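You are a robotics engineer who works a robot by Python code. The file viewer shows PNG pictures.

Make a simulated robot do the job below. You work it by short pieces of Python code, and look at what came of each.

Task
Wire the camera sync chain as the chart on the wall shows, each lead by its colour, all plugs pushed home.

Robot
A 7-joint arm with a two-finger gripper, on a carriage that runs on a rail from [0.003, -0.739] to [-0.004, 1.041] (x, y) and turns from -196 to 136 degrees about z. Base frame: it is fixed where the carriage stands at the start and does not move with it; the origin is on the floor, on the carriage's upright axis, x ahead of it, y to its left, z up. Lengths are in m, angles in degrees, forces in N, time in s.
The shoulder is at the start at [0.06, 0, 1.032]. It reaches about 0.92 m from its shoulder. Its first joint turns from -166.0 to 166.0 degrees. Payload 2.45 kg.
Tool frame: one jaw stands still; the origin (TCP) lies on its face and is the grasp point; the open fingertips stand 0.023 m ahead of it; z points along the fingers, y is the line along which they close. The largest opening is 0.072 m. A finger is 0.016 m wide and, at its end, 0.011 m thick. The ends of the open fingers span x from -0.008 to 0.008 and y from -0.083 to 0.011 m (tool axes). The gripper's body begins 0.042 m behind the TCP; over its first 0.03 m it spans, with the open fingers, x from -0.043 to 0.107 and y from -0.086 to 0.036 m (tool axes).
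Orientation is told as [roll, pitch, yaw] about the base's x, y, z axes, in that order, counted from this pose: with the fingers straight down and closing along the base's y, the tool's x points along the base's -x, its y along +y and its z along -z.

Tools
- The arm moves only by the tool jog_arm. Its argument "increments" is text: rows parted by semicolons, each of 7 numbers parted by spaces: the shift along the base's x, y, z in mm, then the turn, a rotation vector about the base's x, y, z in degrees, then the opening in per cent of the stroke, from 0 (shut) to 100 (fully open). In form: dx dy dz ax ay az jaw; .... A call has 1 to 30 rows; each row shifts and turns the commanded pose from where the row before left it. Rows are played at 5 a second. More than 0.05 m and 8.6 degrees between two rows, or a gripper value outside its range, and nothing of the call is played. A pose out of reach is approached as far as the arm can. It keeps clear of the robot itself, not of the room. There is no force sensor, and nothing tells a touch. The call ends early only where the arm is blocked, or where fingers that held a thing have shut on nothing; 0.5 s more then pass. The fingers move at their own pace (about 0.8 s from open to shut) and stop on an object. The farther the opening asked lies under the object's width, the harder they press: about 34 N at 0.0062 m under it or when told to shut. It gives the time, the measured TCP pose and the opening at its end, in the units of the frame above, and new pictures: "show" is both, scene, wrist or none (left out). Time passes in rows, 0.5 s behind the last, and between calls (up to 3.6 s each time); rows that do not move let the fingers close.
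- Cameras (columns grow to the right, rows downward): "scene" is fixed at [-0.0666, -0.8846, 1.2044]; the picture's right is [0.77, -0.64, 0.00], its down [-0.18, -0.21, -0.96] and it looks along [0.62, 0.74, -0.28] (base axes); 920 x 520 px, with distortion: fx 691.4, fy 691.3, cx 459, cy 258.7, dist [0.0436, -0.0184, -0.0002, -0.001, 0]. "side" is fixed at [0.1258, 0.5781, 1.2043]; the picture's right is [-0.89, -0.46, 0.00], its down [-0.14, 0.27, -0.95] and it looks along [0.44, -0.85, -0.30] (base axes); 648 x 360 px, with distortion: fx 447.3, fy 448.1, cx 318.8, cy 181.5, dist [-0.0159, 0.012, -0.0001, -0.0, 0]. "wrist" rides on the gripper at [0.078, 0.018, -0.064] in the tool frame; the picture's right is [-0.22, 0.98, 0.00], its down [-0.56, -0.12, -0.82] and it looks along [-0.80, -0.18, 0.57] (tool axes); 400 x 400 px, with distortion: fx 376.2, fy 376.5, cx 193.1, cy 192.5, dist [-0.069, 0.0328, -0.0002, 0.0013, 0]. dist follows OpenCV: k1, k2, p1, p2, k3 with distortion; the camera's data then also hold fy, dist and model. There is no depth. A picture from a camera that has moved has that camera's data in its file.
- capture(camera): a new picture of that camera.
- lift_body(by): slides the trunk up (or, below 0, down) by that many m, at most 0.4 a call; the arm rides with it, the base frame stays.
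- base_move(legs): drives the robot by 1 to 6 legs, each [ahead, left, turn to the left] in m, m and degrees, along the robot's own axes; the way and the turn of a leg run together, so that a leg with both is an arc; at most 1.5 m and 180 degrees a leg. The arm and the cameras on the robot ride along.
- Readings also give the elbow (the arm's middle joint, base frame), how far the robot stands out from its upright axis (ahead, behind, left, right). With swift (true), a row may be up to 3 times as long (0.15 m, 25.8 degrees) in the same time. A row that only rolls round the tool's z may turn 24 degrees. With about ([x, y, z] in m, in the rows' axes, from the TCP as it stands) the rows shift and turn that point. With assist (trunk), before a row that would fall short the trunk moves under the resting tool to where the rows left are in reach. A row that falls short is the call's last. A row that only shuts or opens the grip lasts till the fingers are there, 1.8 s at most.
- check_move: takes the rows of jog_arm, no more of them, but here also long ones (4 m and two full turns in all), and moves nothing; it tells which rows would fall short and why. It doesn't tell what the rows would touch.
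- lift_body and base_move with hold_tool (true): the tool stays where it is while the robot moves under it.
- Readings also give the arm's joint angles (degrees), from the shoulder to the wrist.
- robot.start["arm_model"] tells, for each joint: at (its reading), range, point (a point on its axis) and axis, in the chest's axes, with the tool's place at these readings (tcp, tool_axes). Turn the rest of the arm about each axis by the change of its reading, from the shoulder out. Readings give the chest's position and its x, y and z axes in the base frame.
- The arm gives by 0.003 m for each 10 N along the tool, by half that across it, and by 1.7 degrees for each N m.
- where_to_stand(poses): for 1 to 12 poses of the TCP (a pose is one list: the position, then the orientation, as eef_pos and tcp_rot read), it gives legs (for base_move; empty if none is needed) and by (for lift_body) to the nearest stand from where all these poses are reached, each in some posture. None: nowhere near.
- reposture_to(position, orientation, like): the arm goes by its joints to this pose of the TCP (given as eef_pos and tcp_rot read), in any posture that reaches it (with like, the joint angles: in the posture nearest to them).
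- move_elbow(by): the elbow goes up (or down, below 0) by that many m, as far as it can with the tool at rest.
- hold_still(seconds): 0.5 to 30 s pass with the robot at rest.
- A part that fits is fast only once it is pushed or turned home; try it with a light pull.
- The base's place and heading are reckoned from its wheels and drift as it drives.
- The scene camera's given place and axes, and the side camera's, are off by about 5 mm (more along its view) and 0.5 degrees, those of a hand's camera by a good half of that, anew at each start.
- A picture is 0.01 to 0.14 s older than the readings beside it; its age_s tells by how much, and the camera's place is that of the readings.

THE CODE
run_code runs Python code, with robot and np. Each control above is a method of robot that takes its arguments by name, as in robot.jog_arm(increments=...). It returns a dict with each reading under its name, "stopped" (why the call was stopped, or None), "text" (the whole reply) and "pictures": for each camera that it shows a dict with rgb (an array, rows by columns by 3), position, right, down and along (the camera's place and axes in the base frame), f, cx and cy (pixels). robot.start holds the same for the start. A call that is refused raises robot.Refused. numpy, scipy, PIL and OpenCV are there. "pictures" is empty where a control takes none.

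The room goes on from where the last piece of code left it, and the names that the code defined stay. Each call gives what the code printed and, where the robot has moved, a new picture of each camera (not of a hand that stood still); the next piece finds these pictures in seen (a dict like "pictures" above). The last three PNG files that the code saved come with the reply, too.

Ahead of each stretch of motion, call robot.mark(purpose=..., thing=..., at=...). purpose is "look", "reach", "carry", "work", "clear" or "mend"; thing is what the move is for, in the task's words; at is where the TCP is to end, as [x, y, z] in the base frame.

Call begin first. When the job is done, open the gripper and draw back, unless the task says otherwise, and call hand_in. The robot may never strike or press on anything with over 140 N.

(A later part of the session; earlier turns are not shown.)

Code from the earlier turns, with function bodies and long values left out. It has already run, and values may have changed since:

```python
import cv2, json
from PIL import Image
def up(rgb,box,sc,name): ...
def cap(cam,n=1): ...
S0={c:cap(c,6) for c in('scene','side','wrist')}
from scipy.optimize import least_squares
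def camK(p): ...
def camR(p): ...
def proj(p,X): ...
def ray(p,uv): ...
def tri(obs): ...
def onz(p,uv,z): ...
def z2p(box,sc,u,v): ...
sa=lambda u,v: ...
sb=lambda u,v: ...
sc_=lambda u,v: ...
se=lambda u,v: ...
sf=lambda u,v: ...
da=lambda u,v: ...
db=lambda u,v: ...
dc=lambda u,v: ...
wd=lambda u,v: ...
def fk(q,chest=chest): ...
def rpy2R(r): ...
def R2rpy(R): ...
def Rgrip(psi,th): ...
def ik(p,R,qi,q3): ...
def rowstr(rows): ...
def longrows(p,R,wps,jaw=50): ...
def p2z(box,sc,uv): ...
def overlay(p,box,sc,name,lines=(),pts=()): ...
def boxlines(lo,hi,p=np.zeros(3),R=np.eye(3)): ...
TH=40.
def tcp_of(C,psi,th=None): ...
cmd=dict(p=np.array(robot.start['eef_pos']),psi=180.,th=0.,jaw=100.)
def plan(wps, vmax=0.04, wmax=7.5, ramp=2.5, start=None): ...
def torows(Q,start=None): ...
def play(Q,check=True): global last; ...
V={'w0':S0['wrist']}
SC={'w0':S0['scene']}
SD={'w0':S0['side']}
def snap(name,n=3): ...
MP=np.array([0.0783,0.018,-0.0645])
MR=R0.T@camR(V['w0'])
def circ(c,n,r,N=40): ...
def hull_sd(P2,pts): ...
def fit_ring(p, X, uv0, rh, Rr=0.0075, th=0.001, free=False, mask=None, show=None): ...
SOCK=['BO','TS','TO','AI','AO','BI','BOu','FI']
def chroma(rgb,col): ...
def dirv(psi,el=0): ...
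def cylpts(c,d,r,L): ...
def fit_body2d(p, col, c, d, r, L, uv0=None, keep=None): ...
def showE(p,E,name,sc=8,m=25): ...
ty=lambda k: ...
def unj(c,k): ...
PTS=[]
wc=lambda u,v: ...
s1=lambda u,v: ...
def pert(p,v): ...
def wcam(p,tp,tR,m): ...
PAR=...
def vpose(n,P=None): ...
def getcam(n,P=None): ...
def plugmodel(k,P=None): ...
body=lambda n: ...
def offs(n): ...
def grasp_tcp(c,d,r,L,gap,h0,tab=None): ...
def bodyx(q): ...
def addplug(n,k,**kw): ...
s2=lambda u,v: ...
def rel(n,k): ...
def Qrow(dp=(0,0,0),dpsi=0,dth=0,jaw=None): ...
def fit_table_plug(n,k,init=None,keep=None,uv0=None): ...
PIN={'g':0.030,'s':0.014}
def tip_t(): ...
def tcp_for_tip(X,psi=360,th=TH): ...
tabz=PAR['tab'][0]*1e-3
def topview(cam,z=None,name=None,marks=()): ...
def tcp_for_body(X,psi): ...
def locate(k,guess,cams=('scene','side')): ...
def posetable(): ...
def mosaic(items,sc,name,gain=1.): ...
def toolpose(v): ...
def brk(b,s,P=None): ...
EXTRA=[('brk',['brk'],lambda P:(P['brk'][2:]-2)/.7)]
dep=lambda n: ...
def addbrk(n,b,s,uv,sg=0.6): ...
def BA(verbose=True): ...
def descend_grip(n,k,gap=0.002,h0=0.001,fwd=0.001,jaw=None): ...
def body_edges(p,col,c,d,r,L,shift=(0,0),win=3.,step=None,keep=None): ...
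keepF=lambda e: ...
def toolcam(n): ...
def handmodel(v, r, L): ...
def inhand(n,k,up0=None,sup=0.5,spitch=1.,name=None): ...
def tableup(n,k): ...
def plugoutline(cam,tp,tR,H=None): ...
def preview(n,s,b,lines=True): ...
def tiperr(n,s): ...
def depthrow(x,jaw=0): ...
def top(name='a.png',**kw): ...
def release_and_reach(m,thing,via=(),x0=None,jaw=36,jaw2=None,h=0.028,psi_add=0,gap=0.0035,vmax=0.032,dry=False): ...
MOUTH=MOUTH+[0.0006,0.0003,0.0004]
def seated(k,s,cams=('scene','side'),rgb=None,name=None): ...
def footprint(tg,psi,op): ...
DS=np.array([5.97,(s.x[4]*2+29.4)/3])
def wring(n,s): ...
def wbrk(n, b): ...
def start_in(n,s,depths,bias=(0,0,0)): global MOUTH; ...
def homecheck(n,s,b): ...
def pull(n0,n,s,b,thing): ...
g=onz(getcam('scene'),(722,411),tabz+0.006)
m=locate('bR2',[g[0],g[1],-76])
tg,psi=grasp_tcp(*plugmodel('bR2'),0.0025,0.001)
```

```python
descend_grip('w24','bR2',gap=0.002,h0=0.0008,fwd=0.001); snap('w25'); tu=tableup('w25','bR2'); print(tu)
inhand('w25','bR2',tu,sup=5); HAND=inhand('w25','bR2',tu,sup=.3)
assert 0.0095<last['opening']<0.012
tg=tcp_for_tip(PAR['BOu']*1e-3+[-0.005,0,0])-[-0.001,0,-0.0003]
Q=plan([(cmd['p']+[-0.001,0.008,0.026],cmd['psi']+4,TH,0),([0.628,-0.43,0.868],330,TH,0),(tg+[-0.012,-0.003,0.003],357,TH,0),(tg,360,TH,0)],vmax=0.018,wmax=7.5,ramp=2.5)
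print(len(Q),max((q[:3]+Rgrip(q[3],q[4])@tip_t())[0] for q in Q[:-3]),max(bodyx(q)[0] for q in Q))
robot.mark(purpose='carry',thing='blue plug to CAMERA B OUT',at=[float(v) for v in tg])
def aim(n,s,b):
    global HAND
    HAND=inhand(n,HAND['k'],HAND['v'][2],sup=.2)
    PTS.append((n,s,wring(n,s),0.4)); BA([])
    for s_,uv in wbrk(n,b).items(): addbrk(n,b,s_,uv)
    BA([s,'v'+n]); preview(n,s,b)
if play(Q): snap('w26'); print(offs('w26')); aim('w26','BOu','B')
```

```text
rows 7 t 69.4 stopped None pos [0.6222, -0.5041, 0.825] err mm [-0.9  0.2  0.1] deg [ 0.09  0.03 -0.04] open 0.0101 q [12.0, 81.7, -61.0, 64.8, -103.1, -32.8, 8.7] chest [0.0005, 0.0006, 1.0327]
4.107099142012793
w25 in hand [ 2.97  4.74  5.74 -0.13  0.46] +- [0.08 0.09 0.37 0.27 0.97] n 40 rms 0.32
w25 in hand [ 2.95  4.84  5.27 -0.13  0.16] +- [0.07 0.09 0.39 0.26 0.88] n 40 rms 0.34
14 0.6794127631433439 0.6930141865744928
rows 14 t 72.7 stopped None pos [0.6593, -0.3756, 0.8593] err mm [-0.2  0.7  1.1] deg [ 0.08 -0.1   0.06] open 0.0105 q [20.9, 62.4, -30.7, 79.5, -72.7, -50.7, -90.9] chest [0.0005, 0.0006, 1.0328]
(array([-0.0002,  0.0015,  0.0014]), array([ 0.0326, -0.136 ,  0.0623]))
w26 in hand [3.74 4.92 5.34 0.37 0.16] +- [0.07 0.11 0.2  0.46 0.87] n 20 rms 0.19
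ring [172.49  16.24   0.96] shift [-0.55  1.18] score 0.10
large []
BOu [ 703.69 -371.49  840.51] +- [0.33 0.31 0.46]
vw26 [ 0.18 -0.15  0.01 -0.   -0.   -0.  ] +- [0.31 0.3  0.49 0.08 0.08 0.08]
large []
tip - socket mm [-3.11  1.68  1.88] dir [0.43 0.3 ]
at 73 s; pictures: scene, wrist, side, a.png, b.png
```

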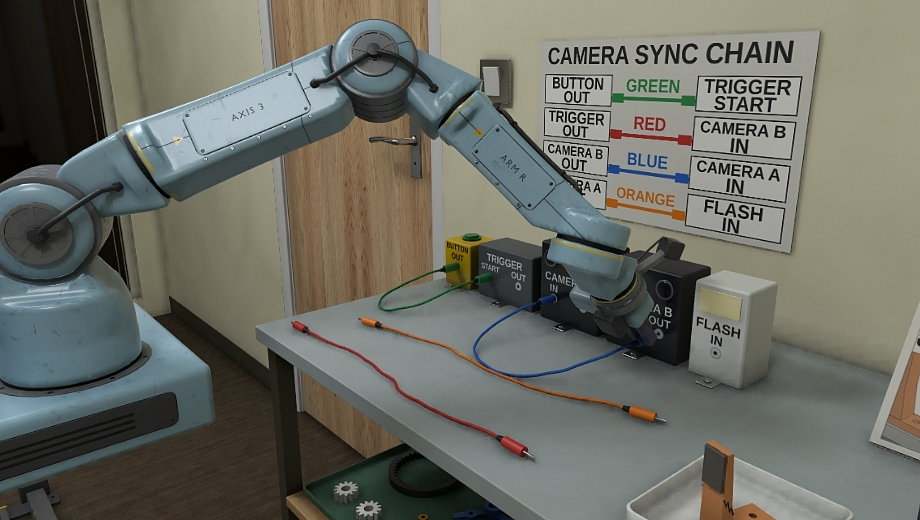

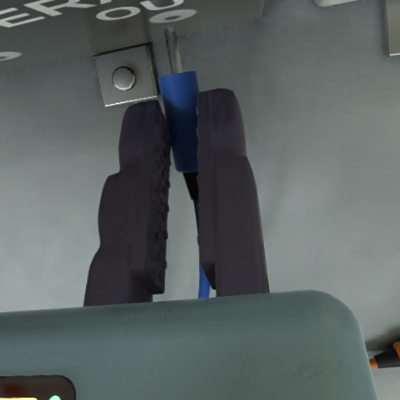

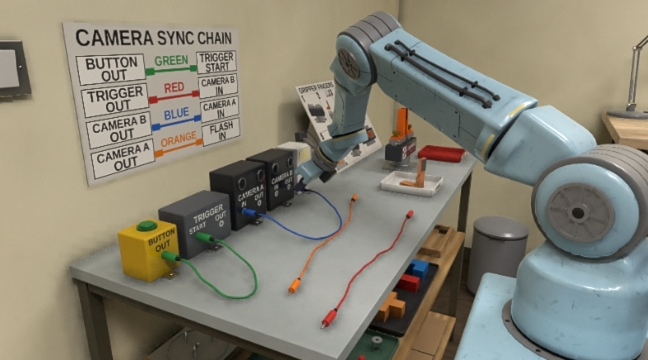

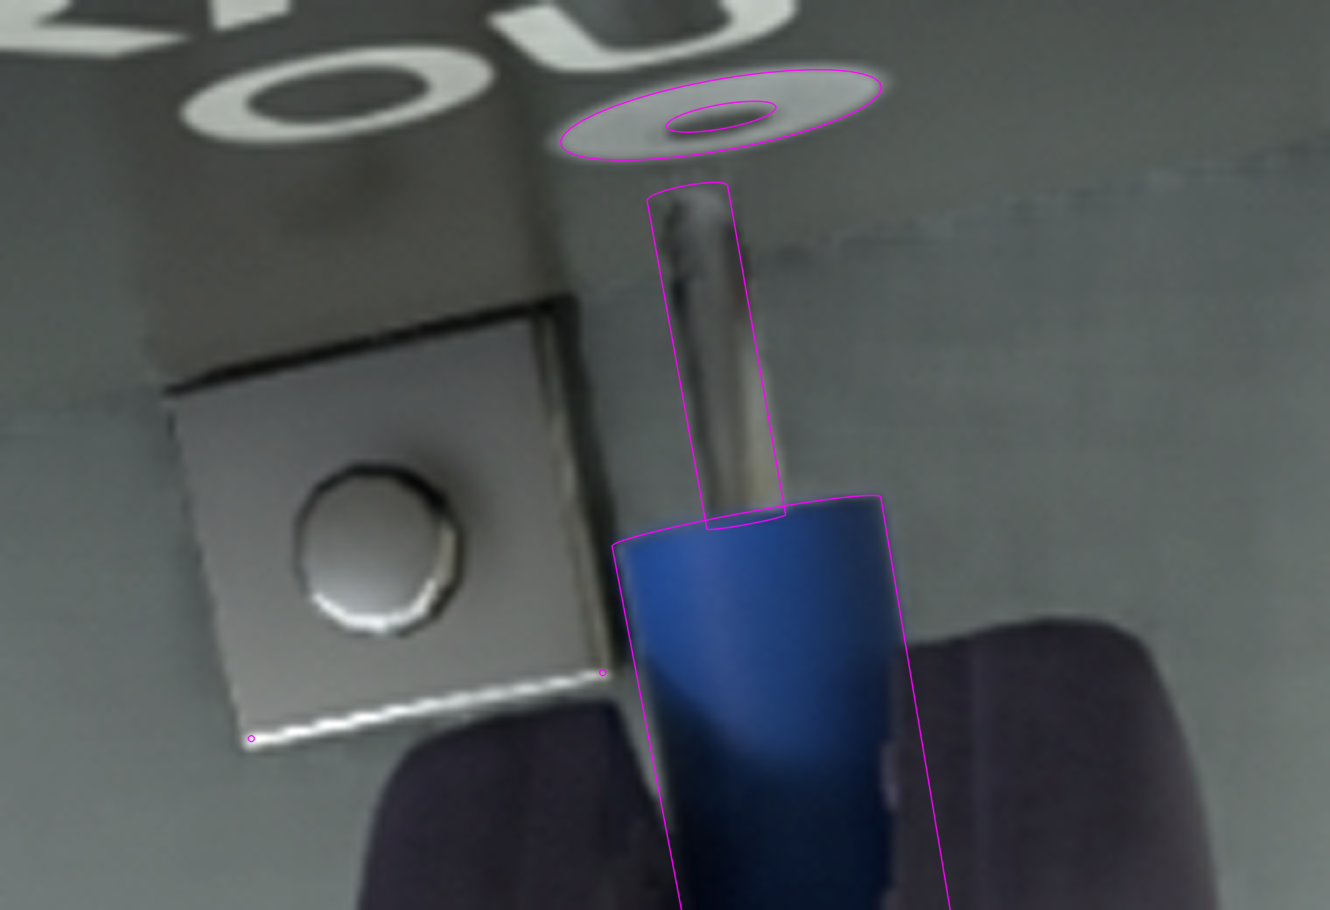

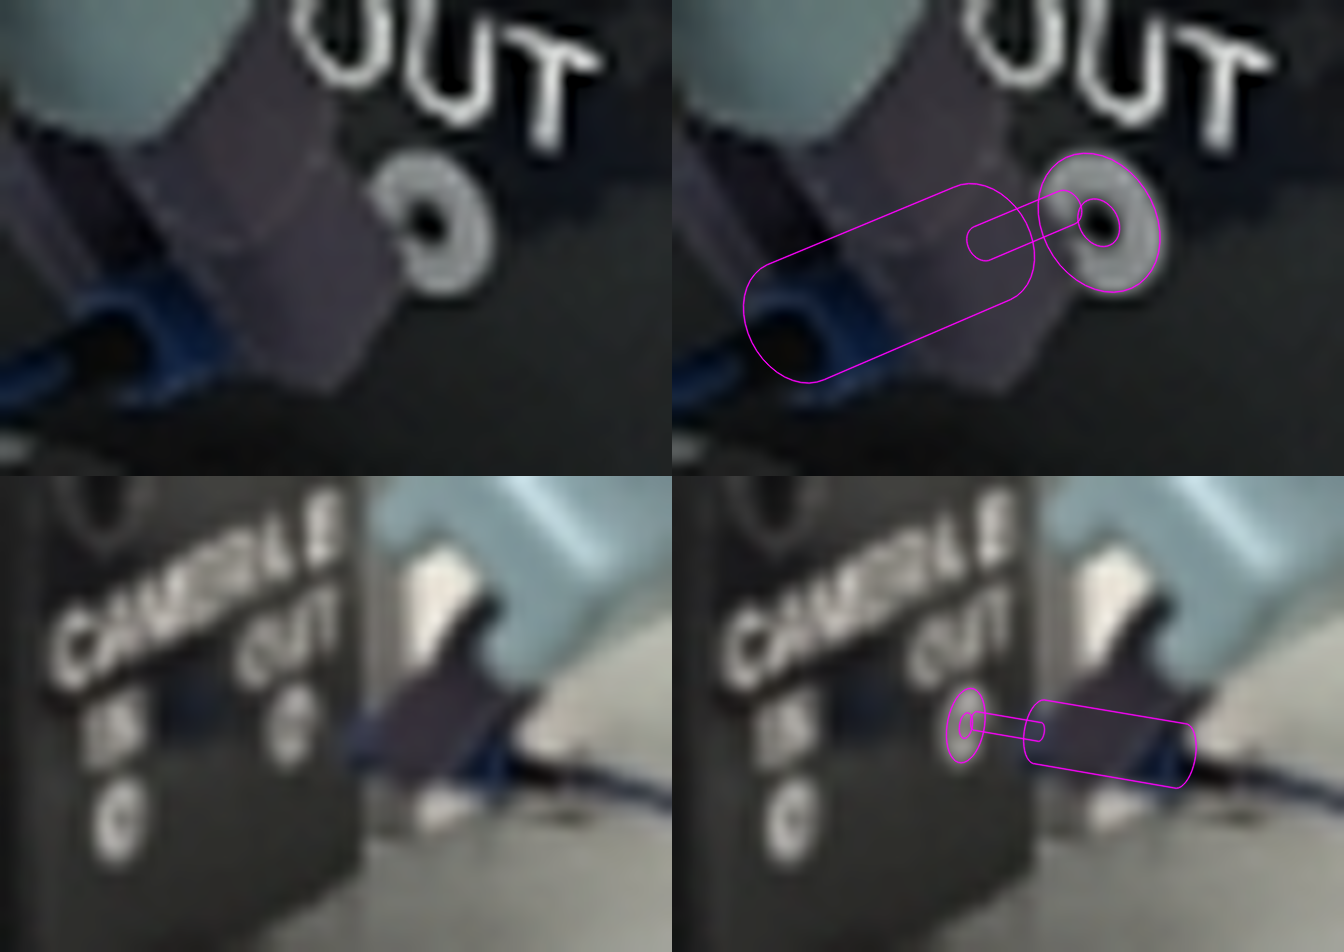

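```python
mosaic([(V['w19']['rgb'],(140,15,220,220)),(V['w25']['rgb'],(140,15,220,220)),(V['w26']['rgb'],(140,15,220,220))],6,'a.png',1.7)
def fingerview(n,sc=14,gain=2.2):
    tp,tR=vpose(n); c=dict(getcam('scene'),rgb=np.clip(SC[n]['rgb']*gain,0,255).astype(np.uint8)); u,v=proj(c,tp+tR@[0,0,0.008])[0].astype(int)
    return overlay(c,(u-26,v-26,u+22,v+20),sc,None,boxlines([-.008,0.0006,-.04],[.008,.011,.023],tp,tR))
Image.fromarray(np.hstack([fingerview('w20'),fingerview('w26')])).save('b.png')
Image.fromarray(np.hstack([fingerview('w24',gain=1.4),fingerview('w25',gain=1.4)])).save('c.png')
```

```text
at 73 s; pictures: a.png, b.png, c.png
```

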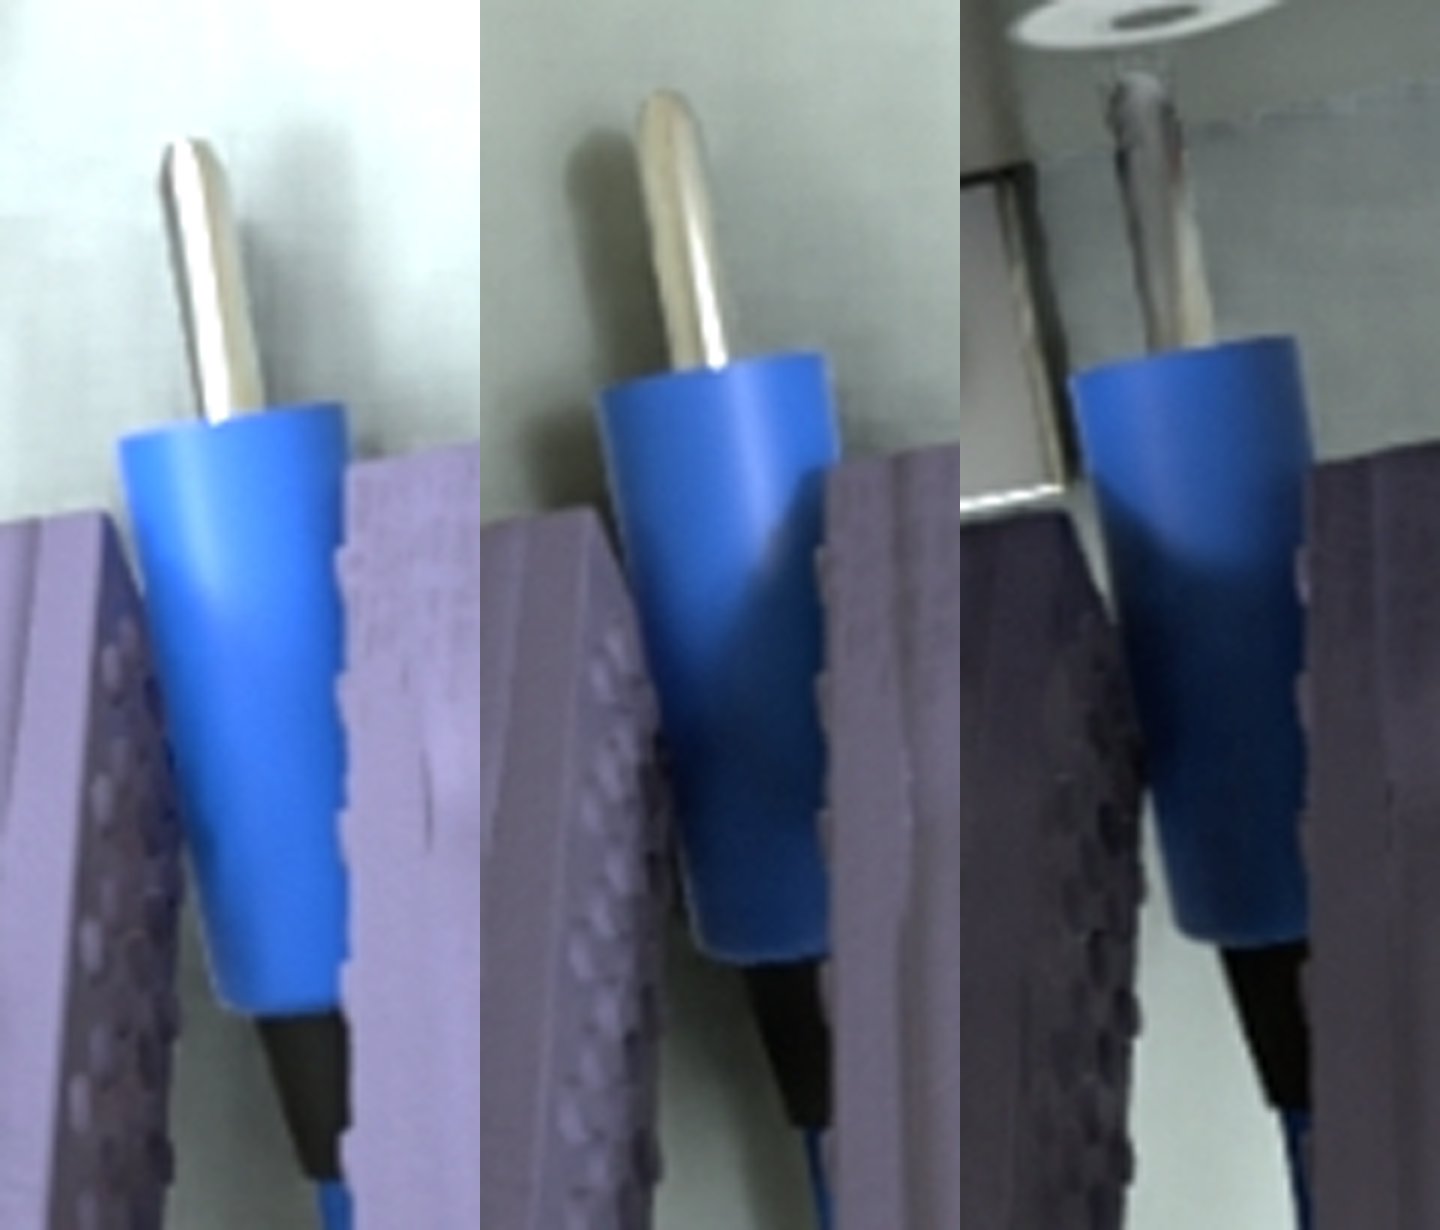

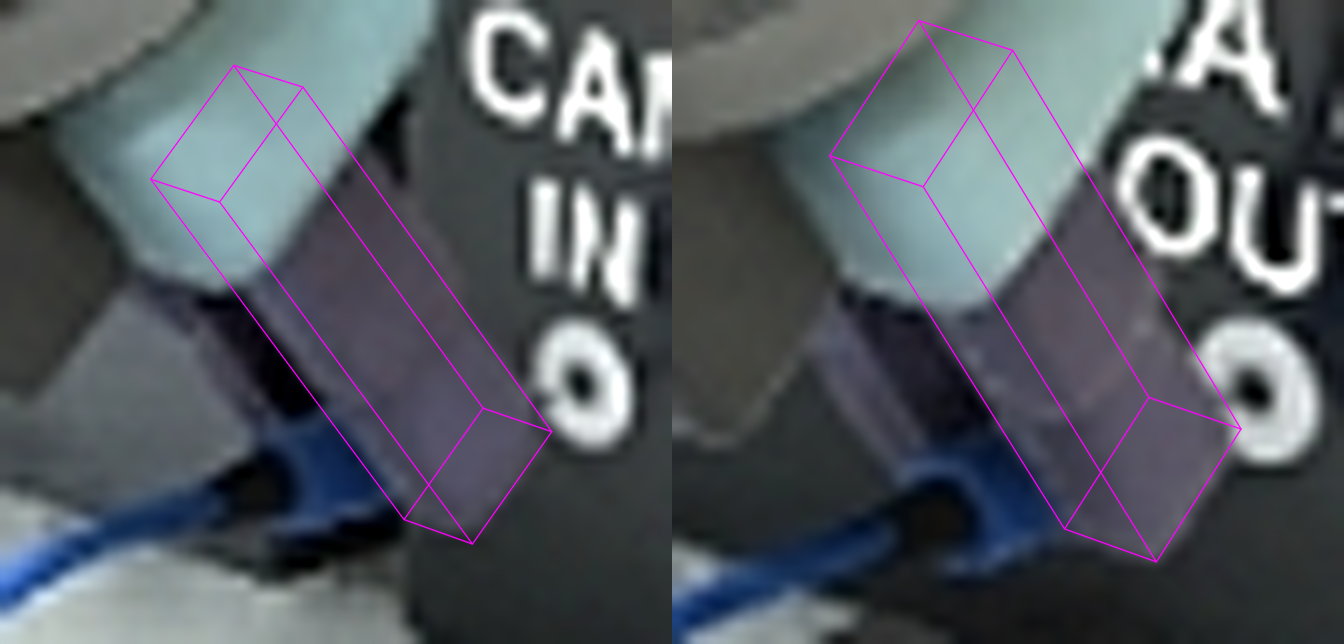

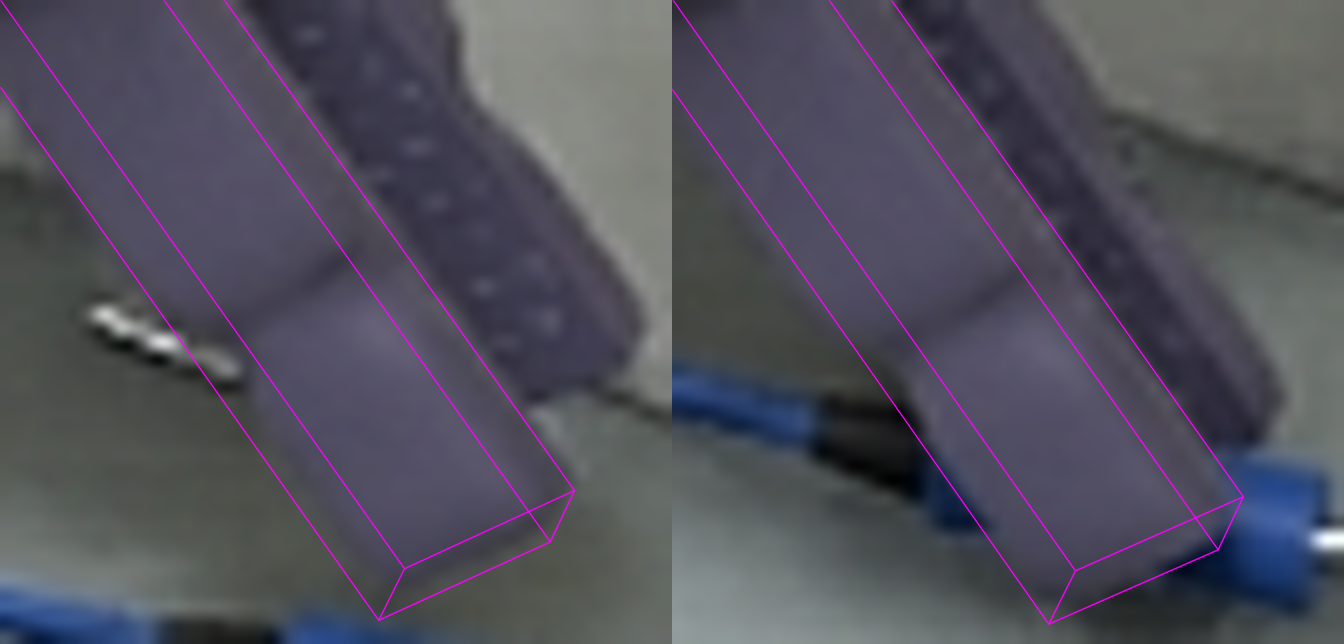

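```python
print(np.diff([PAR[k][1] for k in SOCK]))
EXTRA.append(('spacing',SOCK,lambda P:(np.diff([P[k][1] for k in SOCK])+np.array([90,70,80,60,75,60,85]))/.06))
cw=getcam('w26'); g=dict(cw,rgb=np.clip(cw['rgb']*1.3,0,255).astype(np.uint8))
pts=[brk('B',1),brk('B',-1),brk('F',1),PAR['BI']*1e-3]
Image.fromarray(np.hstack([overlay(g,(0,30,35,80),12,None,[circ(PAR['BI']*1e-3,[1,0,0],.007)],pts),overlay(g,(365,30,400,80),12,None,[],pts)])).save('a.png')
# loosen the pose prior: centre it between the aim and the readings
for n in V:
    if n=='w0' or n in('w10','w11','w16','w17','w22','w23'): continue
    v=V[n]; R=camR(v)@MR.T; p=v['position']-R@MP; c=v['cmd']
    print(n,np.round((0.6*p+0.4*v['tp']-c['p'])*1e3,1),np.round((vpose(n)[0]-c['p'])*1e3,1))
```

```text
[-89.9686 -70.1981 -79.9476 -59.9084 -75.3248 -59.9818 -84.976 ]
w1 [0.2 2.6 1. ] [0.7 2.8 1.3]
w2 [1.  1.5 1.6] [0.9 1.6 1.5]
w3 [0.2 1.  1.5] [0.1 1.  1.3]
w4 [ 0.7  2.  -0.3] [ 0.7  2.  -0.3]
w4b [ 0.7  2.  -0.3] [ 0.6  2.1 -0.2]
w5 [-0.5  2.1 -0.3] [-1.   1.9 -0.7]
w6 [-1.   3.2 -0.1] [-1.   3.2  0.1]
w7 [-0.3  0.8  0.3] [-0.3  0.8  0.3]
w8 [ 0.7  1.7 -0. ] [ 0.4  1.9 -0.1]
w9 [ 0.2  1.1 -0.4] [ 0.2  1.1 -0.4]
w12 [ 0.7  1.  -0.6] [ 0.5  0.7 -0.7]
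w13 [ 0.5 -0.1 -0.2] [ 0.5 -0.1 -0.2]
w14 [-0.5  1.7  1.4] [-0.2  1.6  1.3]
w15 [-1.2  1.1  0.3] [-1.2  1.1  0.3]
w18 [-0.8  1.  -0.6] [-1.3  1.1 -0.4]
w19 [ 0.3  1.8 -1.2] [ 0.3  1.8 -1.2]
w20 [-1.8  0.3 -0.8] [-1.   0.5 -0.4]
w21 [-1.6  0.6 -0.1] [-1.6  0.6 -0.1]
w24 [-1.3 -1.1 -0.5] [-1.5 -0.8 -0.9]
w25 [-0.1  0.6  0.2] [-0.1  0.6  0.2]
w26 [-0.2  1.5  1.4] [-0.   1.3  1.5]
at 73 s; pictures: a.png
```

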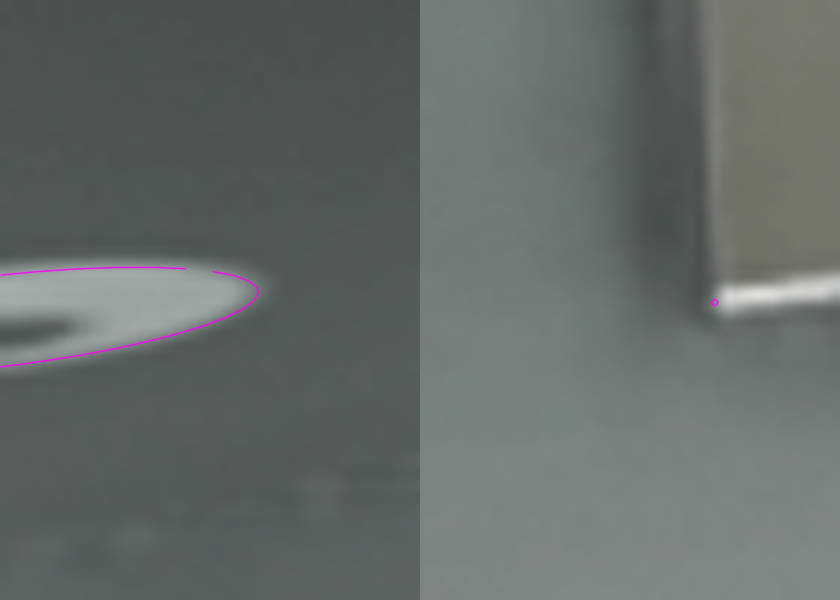

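```python
addbrk('w26','F',1,z2p((365,30),12,722-420,300)); addbrk('w26','B',1,z2p((70,0),7,250,742)); addbrk('w26','B',-1,z2p((70,0),7,602,672))
PTS.append(('w26','BI',proj(getcam('w26'),PAR['BI']*1e-3)[0]+[0,0],0.6))
DS[:]=[6.0,30.0]; BA(['vw26','vw20','vw24','vw18','tab','line','dim','mount','fat'])
def inhand3(n,k,v0,name=None,cams=('scene','side'),extra=()):
    _,_,r,L=plugmodel(k); p=toolcam(n); tp,tR=vpose(n); v=np.array(v0,float)
    E=fit_body2d(p,k[0],*handmodel(v,r,L),keep=keepF)
    W=lambda v:(lambda m:(tp+tR@m[0],tR@m[1],r,L))(handmodel(v,r,L))
    fing=np.concatenate(boxlines([-.009,0,-.04],[.009,.012,.024],tp,tR)); fing2=np.concatenate(boxlines([-.009,-.022,-.04],[.009,-.010,.024],tp,tR))
    for it in range(3):
        ob=[]
        for cn in cams:
            c=dict(getcam(cn),rgb=(SC if cn=='scene' else SD)[n]['rgb']); F2=proj(c,fing if cn=='scene' else fing2)
            Ec=body_edges(c,k[0],*W(v),win=2.2,step=0.7,keep=lambda e:hull_sd(F2,np.array([e]))[0]>1)
            if len(Ec): ob.append((c,Ec,PAR['fat'][int(cn=='side')]))
        def f(v):
            c_,d_,_,_=W(v)
            return np.r_[(hull_sd(proj(p,cylpts(*handmodel(v,r,L))),E)-PAR['fat'][2])/.7,v[4]/1.5,v[3]/1.5,np.concatenate([[]]+[(hull_sd(proj(c,cylpts(*W(v))),Ec)-ft)/.5 for c,Ec,ft in ob]+[(proj(getcam(cn),c_+d_*a)[0]-uv)/sg for cn,a,uv,sg in extra])]
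        s=least_squares(f,v,loss='soft_l1',f_scale=.7); v=s.x
    print(n,'in hand',np.round(v,2),'+-',np.round(np.sqrt(np.diag(np.linalg.inv(s.jac.T@s.jac))),2),'n',len(E),[len(o[1]) for o in ob])
    c,d,_,_=handmodel(v,r,L); H=dict(k=k,c=c,d=d,r=r,L=L,pin=PIN[ty(k)],v=v)
    if name and ob:
        ims=[]
        for c,Ec,_ in ob:
            u,w=proj(c,W(v)[0])[0].astype(int); b=(u-21,w-15,u+21,w+15); im=overlay(dict(c,rgb=np.clip(c['rgb']*2.,0,255).astype(np.uint8)),b,17,None,plugoutline(c,tp,tR,H))
            for e in p2z(b,17,Ec): cv2.circle(im,tuple(int(a) for a in np.round(e)),2,(255,255,255),-1)
            ims.append(im)
        Image.fromarray(np.hstack(ims)).save(name)
    return H
for n,k in(('w19','bL2'),('w25','bR2'),('w26','bR2')): inhand(n,k,4.5,sup=5,spitch=3)
inhand3('w20','bL2',[0.4,5,5.2,0,0])
HAND=inhand3('w26','bR2',[3.7,5,3.6,0,0],'c.png'); preview('w26','BOu','B')
```

```text
mount [ 1.42 -2.34 -0.25 -0.25  0.05 -0.17] +- [0.36 0.31 0.35 0.08 0.09 0.08]
tab [800.44] +- [0.39]
dim [ 7.55 30.13  6.   29.99] +- [0.05 0.14 0.02 0.03]
line [703.03  -3.53 840.47] +- [0.23 1.   0.43]
fat [-0.18 -0.2  -0.34] +- [0.05 0.06 0.09]
vw18 [-0.53  0.11  0.32  0.    0.01  0.  ] +- [0.38 0.42 0.46 0.08 0.08 0.08]
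vw20 [ 0.8   0.22  0.44 -0.01 -0.02  0.01] +- [0.22 0.21 0.44 0.08 0.08 0.08]
vw24 [-0.22  0.37 -0.22  0.01  0.    0.  ] +- [0.38 0.34 0.44 0.08 0.08 0.08]
vw26 [ 0.19  0.04 -0.17  0.01 -0.   -0.02] +- [0.28 0.21 0.33 0.07 0.08 0.07]
large []
w19 in hand [ 0.33  4.98  5.8  -0.29 -0.78] +- [0.09 0.09 0.36 0.35 1.37] n 33 rms 0.24
w25 in hand [ 2.96  4.75  5.3  -0.49  2.13] +- [0.13 0.1  0.46 0.36 1.68] n 40 rms 0.32
w26 in hand [ 3.63  5.19  5.08 -1.01  0.19] +- [0.11 0.1  0.41 0.4  1.58] n 24 rms 0.24
w20 in hand [ 0.27  4.69  5.92  1.25 -0.55] +- [0.11 0.22 0.38 0.81 1.4 ] n 22 [19, 17]
w26 in hand [3.86 5.21 2.9  0.14 1.82] +- [0.16 0.24 0.58 0.77 2.31] n 22 [21, 14]
tip - socket mm [-2.8   1.95  0.11] dir [0.18 1.96]
at 73 s; pictures: c.png, a.png, b.png
```

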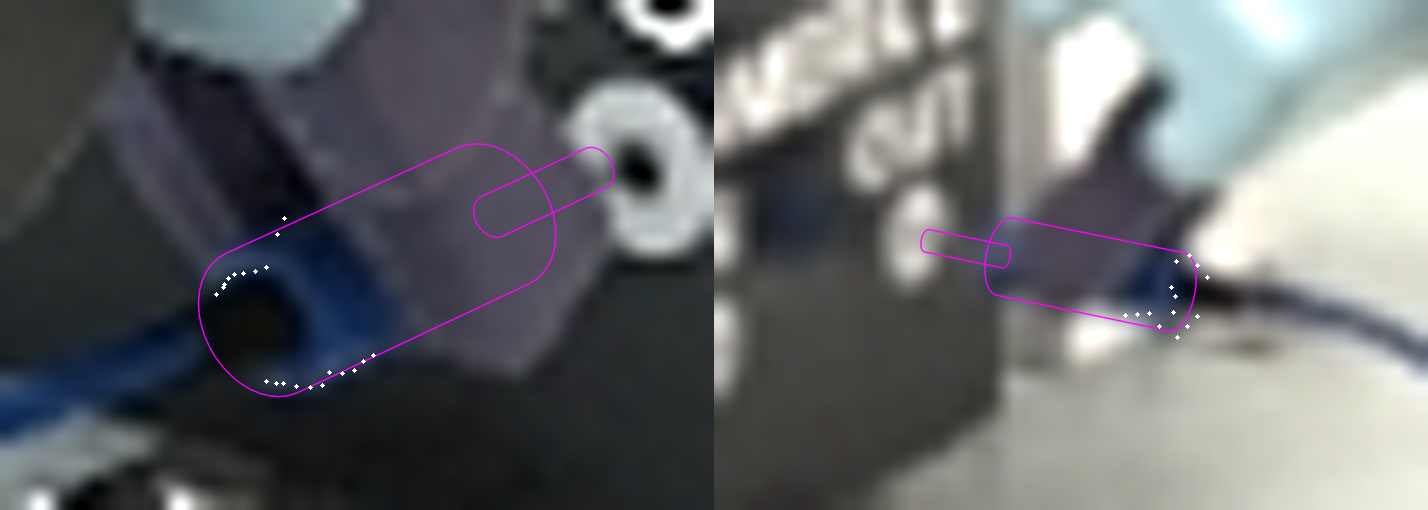

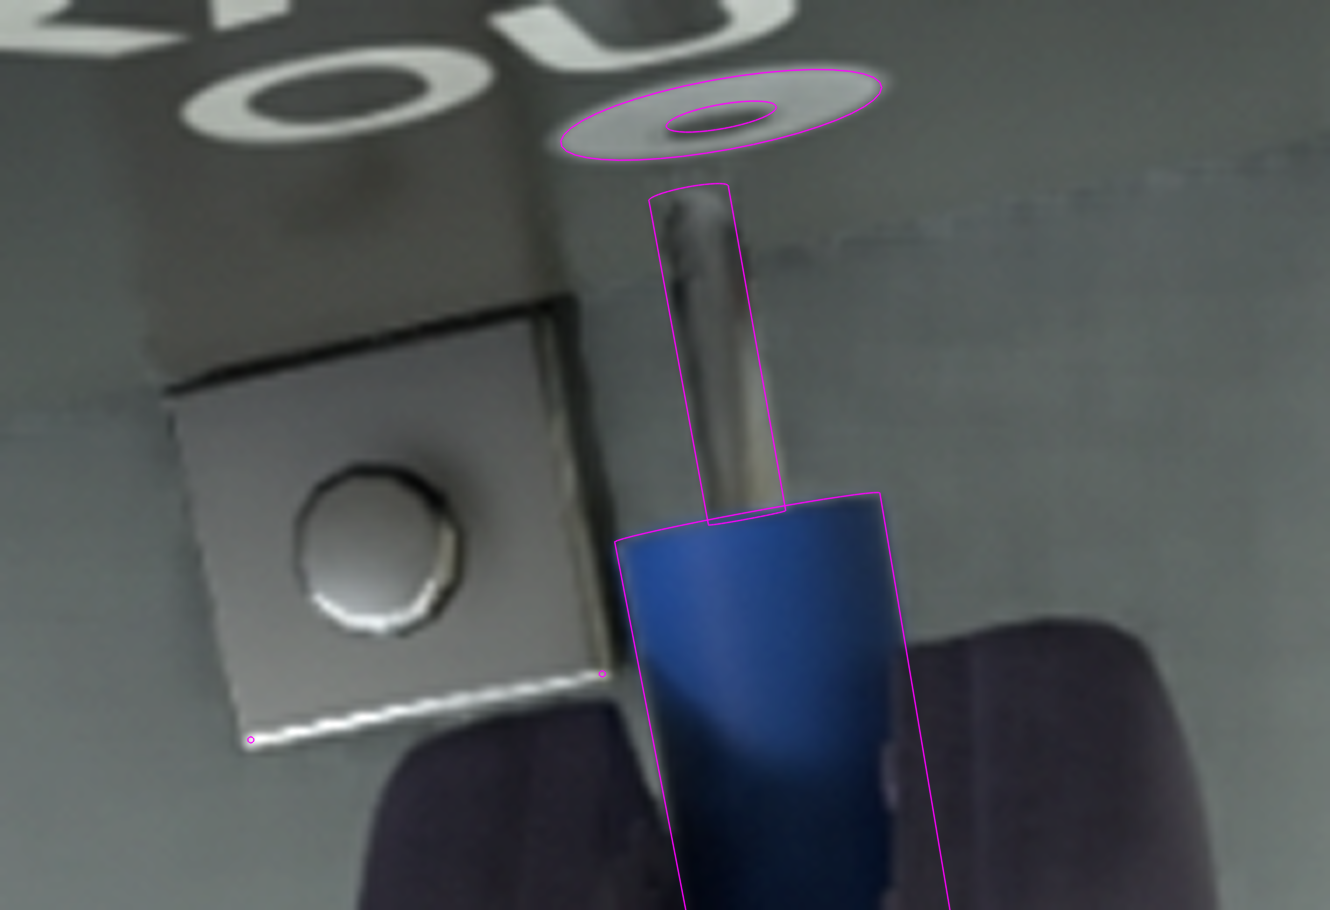

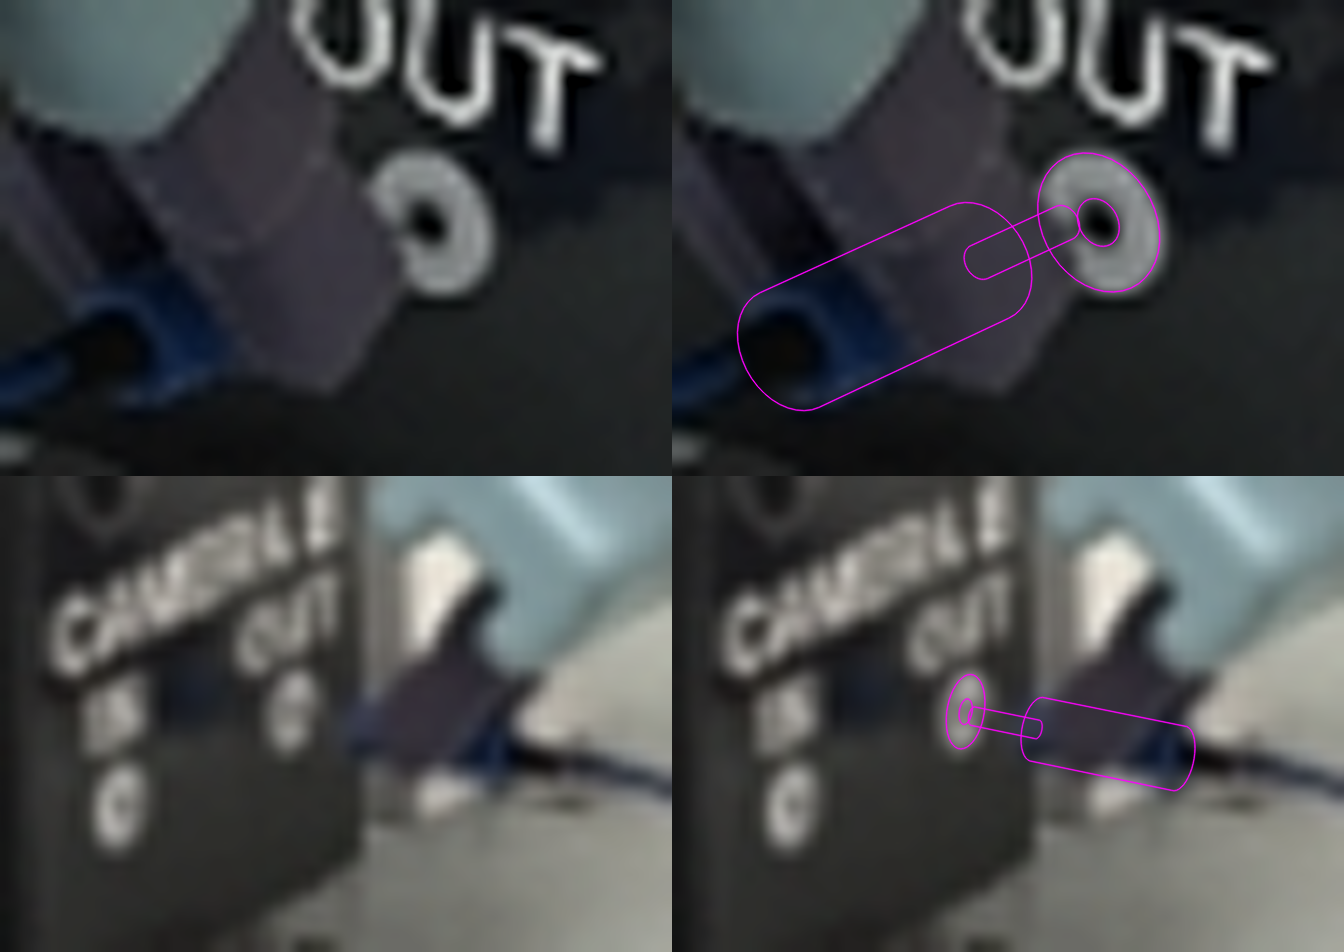

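```python
def ringdiff(n,s,name='a.png'):
    tp,tR=vpose(n); rows=[]
    for cn in('scene','side'):
        c=getcam(cn); a=cap(cn,6)['rgb']; b=S0[cn]['rgb']; u,v=np.round(proj(c,PAR[s]*1e-3)[0]).astype(int); bx=(u-9,v-8,u+9,v+8)
        ca=a[bx[1]:bx[3],bx[0]:bx[2]].astype(float); cb=b[bx[1]:bx[3],bx[0]:bx[2]].astype(float)
        ga=220/np.percentile(ca[4:12,5:13],95); gb=220/np.percentile(cb[4:12,5:13],95)
        f=lambda x:np.clip(x,0,255).astype(np.uint8); L=plugoutline(c,tp,tR)
        rows.append(np.hstack([overlay(dict(c,rgb=f(b*gb)),bx,26,None),overlay(dict(c,rgb=f(a*ga)),bx,26,None),overlay(dict(c,rgb=f(128+1.5*(a*ga-b*gb))),bx,26,None,L)]))
    Image.fromarray(np.vstack(rows)).save(name)
ringdiff('w26','BOu')
```

```text
at 73 s; pictures: a.png
```

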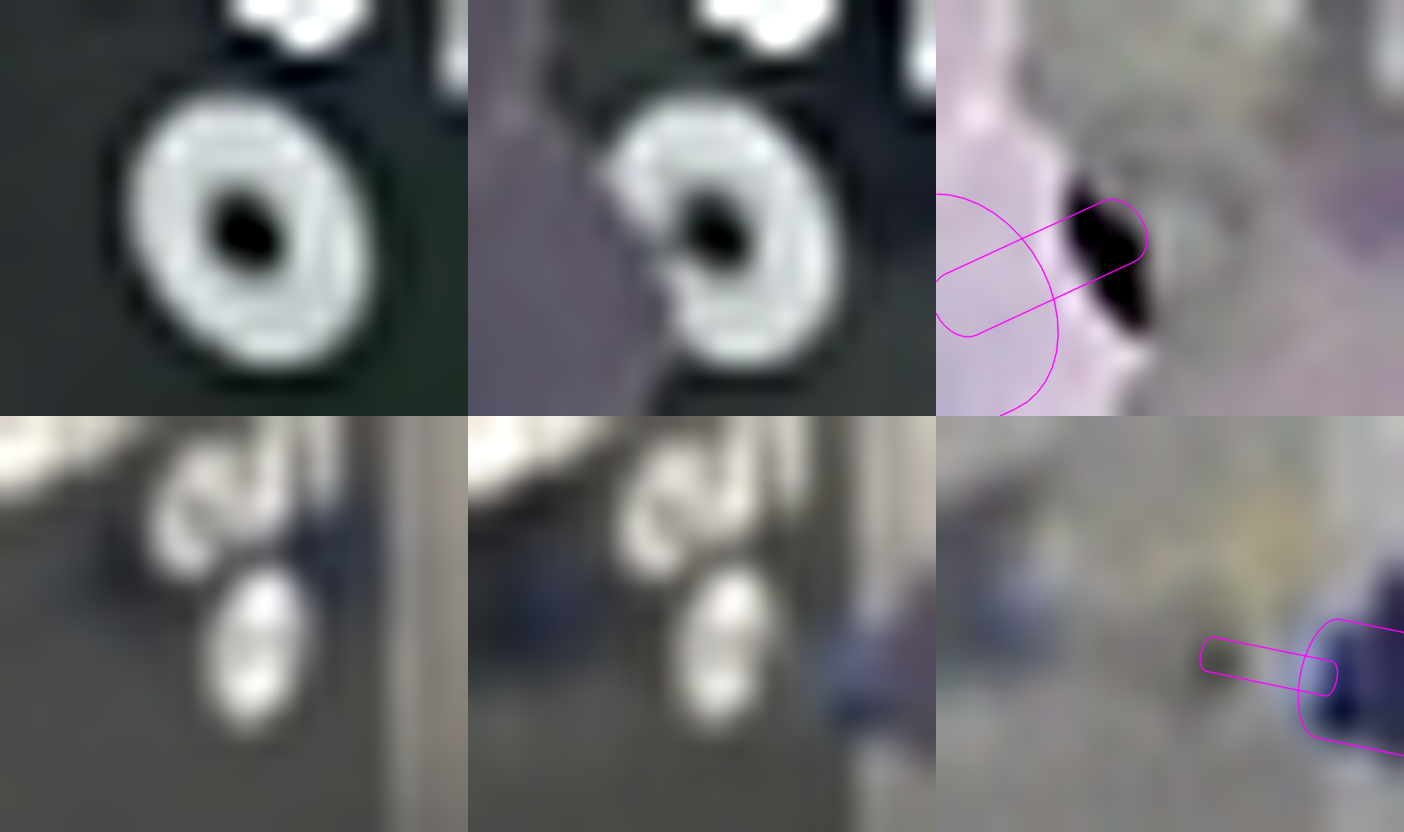

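```python
v=np.array([3.9,5.25,3.1,0.3,0.3]); c,d,_,_=handmodel(v,HAND['r'],HAND['L']); HAND.update(c=c,d=d,v=v)
robot.mark(purpose='work',thing='push blue plug into CAMERA B OUT',at=[float(v) for v in tcp_for_tip(PAR['BOu']*1e-3+[0.014,0,0])])
start_in('w26','BOu',[-2.5,-1.8,-0.5,1.5,4]); snap('w27'); print(offs('w27'))
inhand('w27','bR2',3.1,sup=.1); preview('w27','BOu','B')
```

```text
err [-2.74  2.08 -0.45] 0.14
rows 5 t 74.0 stopped None pos [0.6653, -0.3762, 0.8586] err mm [-1.   2.1 -0. ] deg [ 0.08 -0.1   0.25] open 0.0105 q [21.0, 63.0, -30.8, 77.9, -73.6, -50.8, -89.4] chest [0.0005, 0.0007, 1.0328]
(array([-0.0011,  0.0018,  0.    ]), array([-0.0087, -0.0528,  0.1175]))
w27 in hand [ 3.63  5.46  3.17 -0.92 -0.64] +- [0.1  0.18 0.14 0.77 1.2 ] n 20 rms 0.59
tip - socket mm [ 2.92  0.34 -1.33] dir [0.33 0.35]
at 74 s; pictures: scene, wrist, side, a.png, b.png
```

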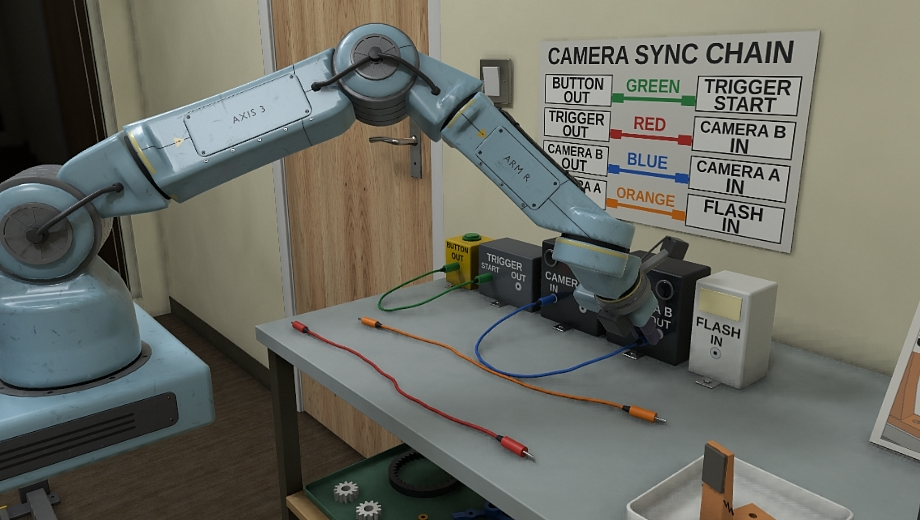

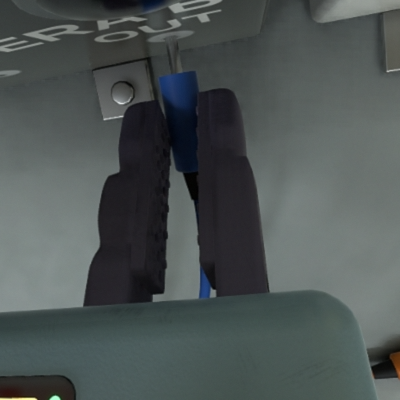

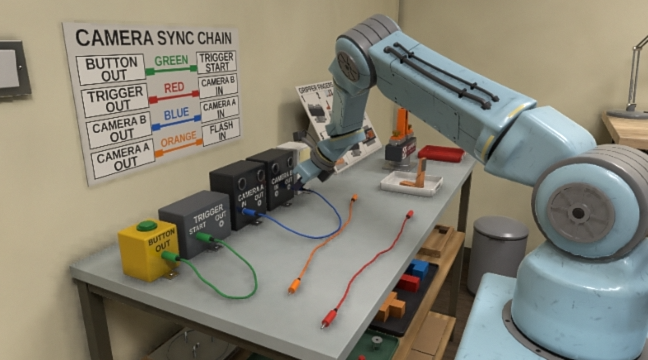

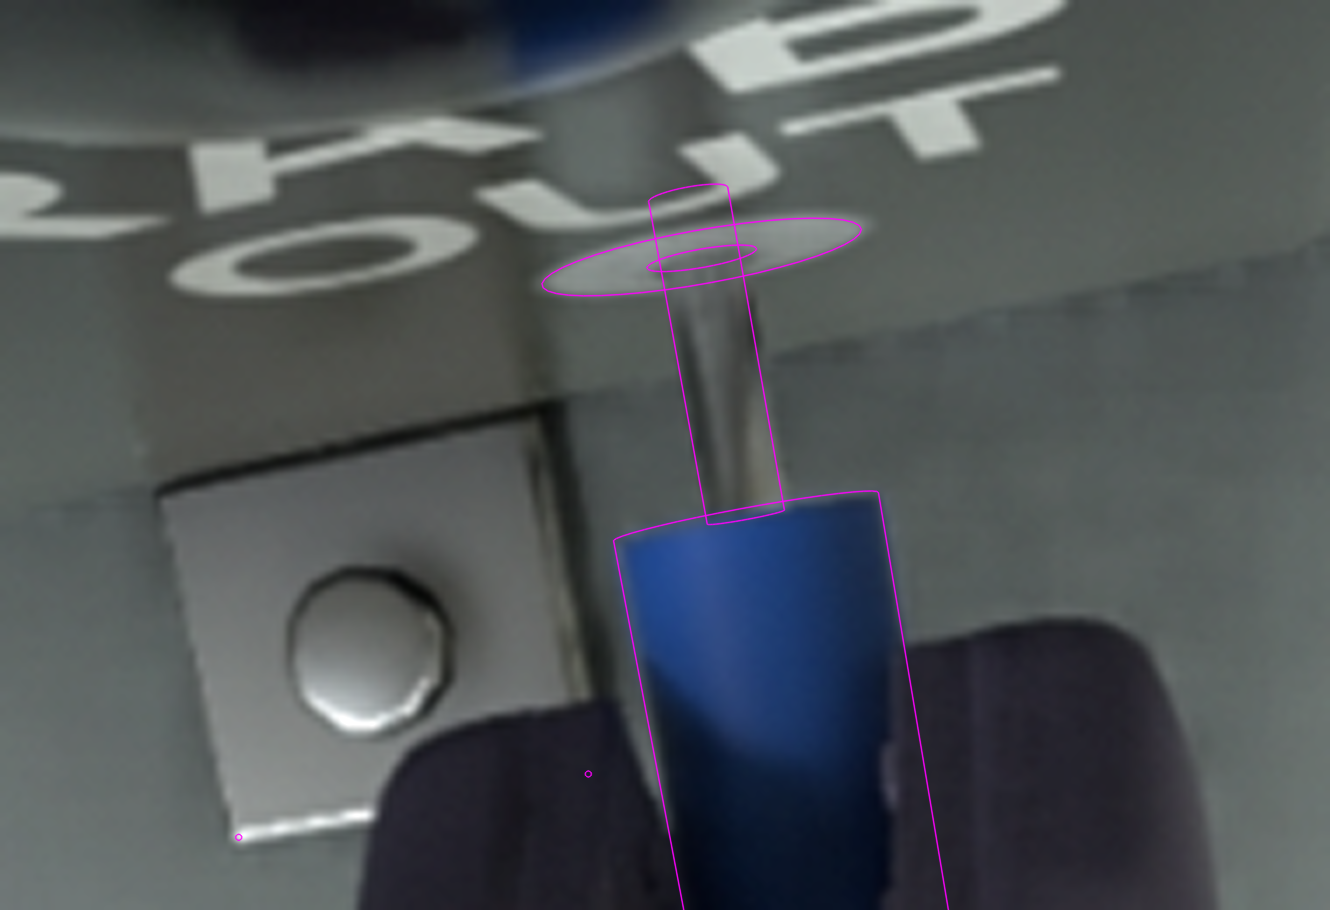

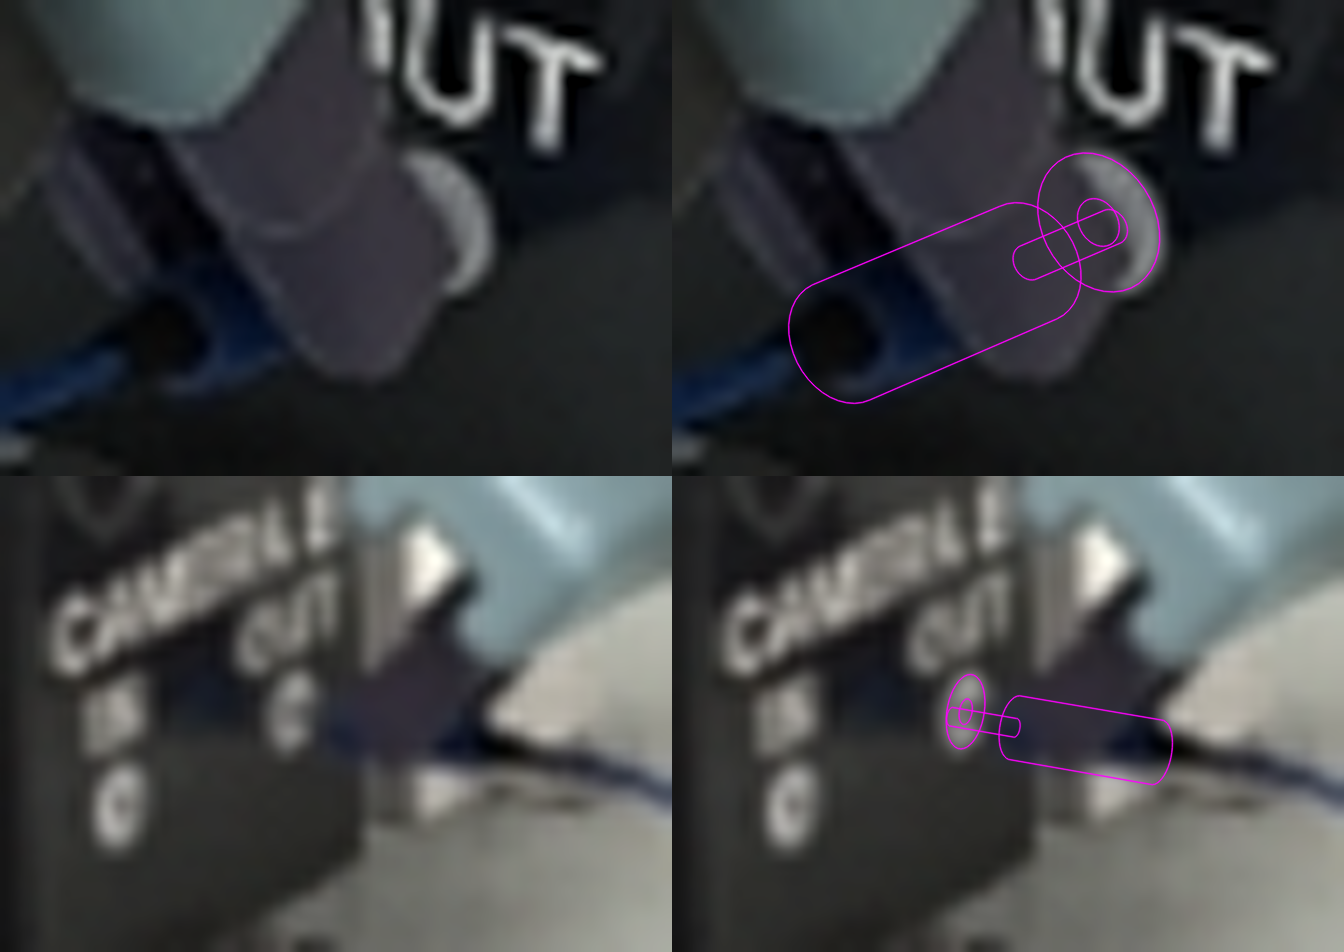

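```python
MOUTH=MOUTH+[0,0,0.0005]
play([depthrow(x) for x in(7,10.5,14,16.5,18,18)],False); snap('w28'); print(offs('w28'))
preview('w28','BOu','B')
mosaic([(V['w27']['rgb'],(130,30,230,200)),(V['w28']['rgb'],(130,30,230,200))],7,'c.png',1.6)
```

```text
rows 6 t 75.4 stopped None pos [0.6764, -0.3773, 0.8591] err mm [-3.9  0.9  0.8] deg [0.23 0.4  0.38] open 0.0105 q [20.8, 64.2, -31.1, 74.9, -75.8, -50.9, -85.8] chest [0.0001, -0.0007, 1.0303]
(array([-0.0047,  0.0014,  0.0011]), array([0.1697, 0.3661, 0.4447]))
tip - socket mm [13.07  0.25 -0.89] dir [ 0.66 -0.06]
at 75 s; pictures: scene, wrist, side, a.png, b.png, c.png
```

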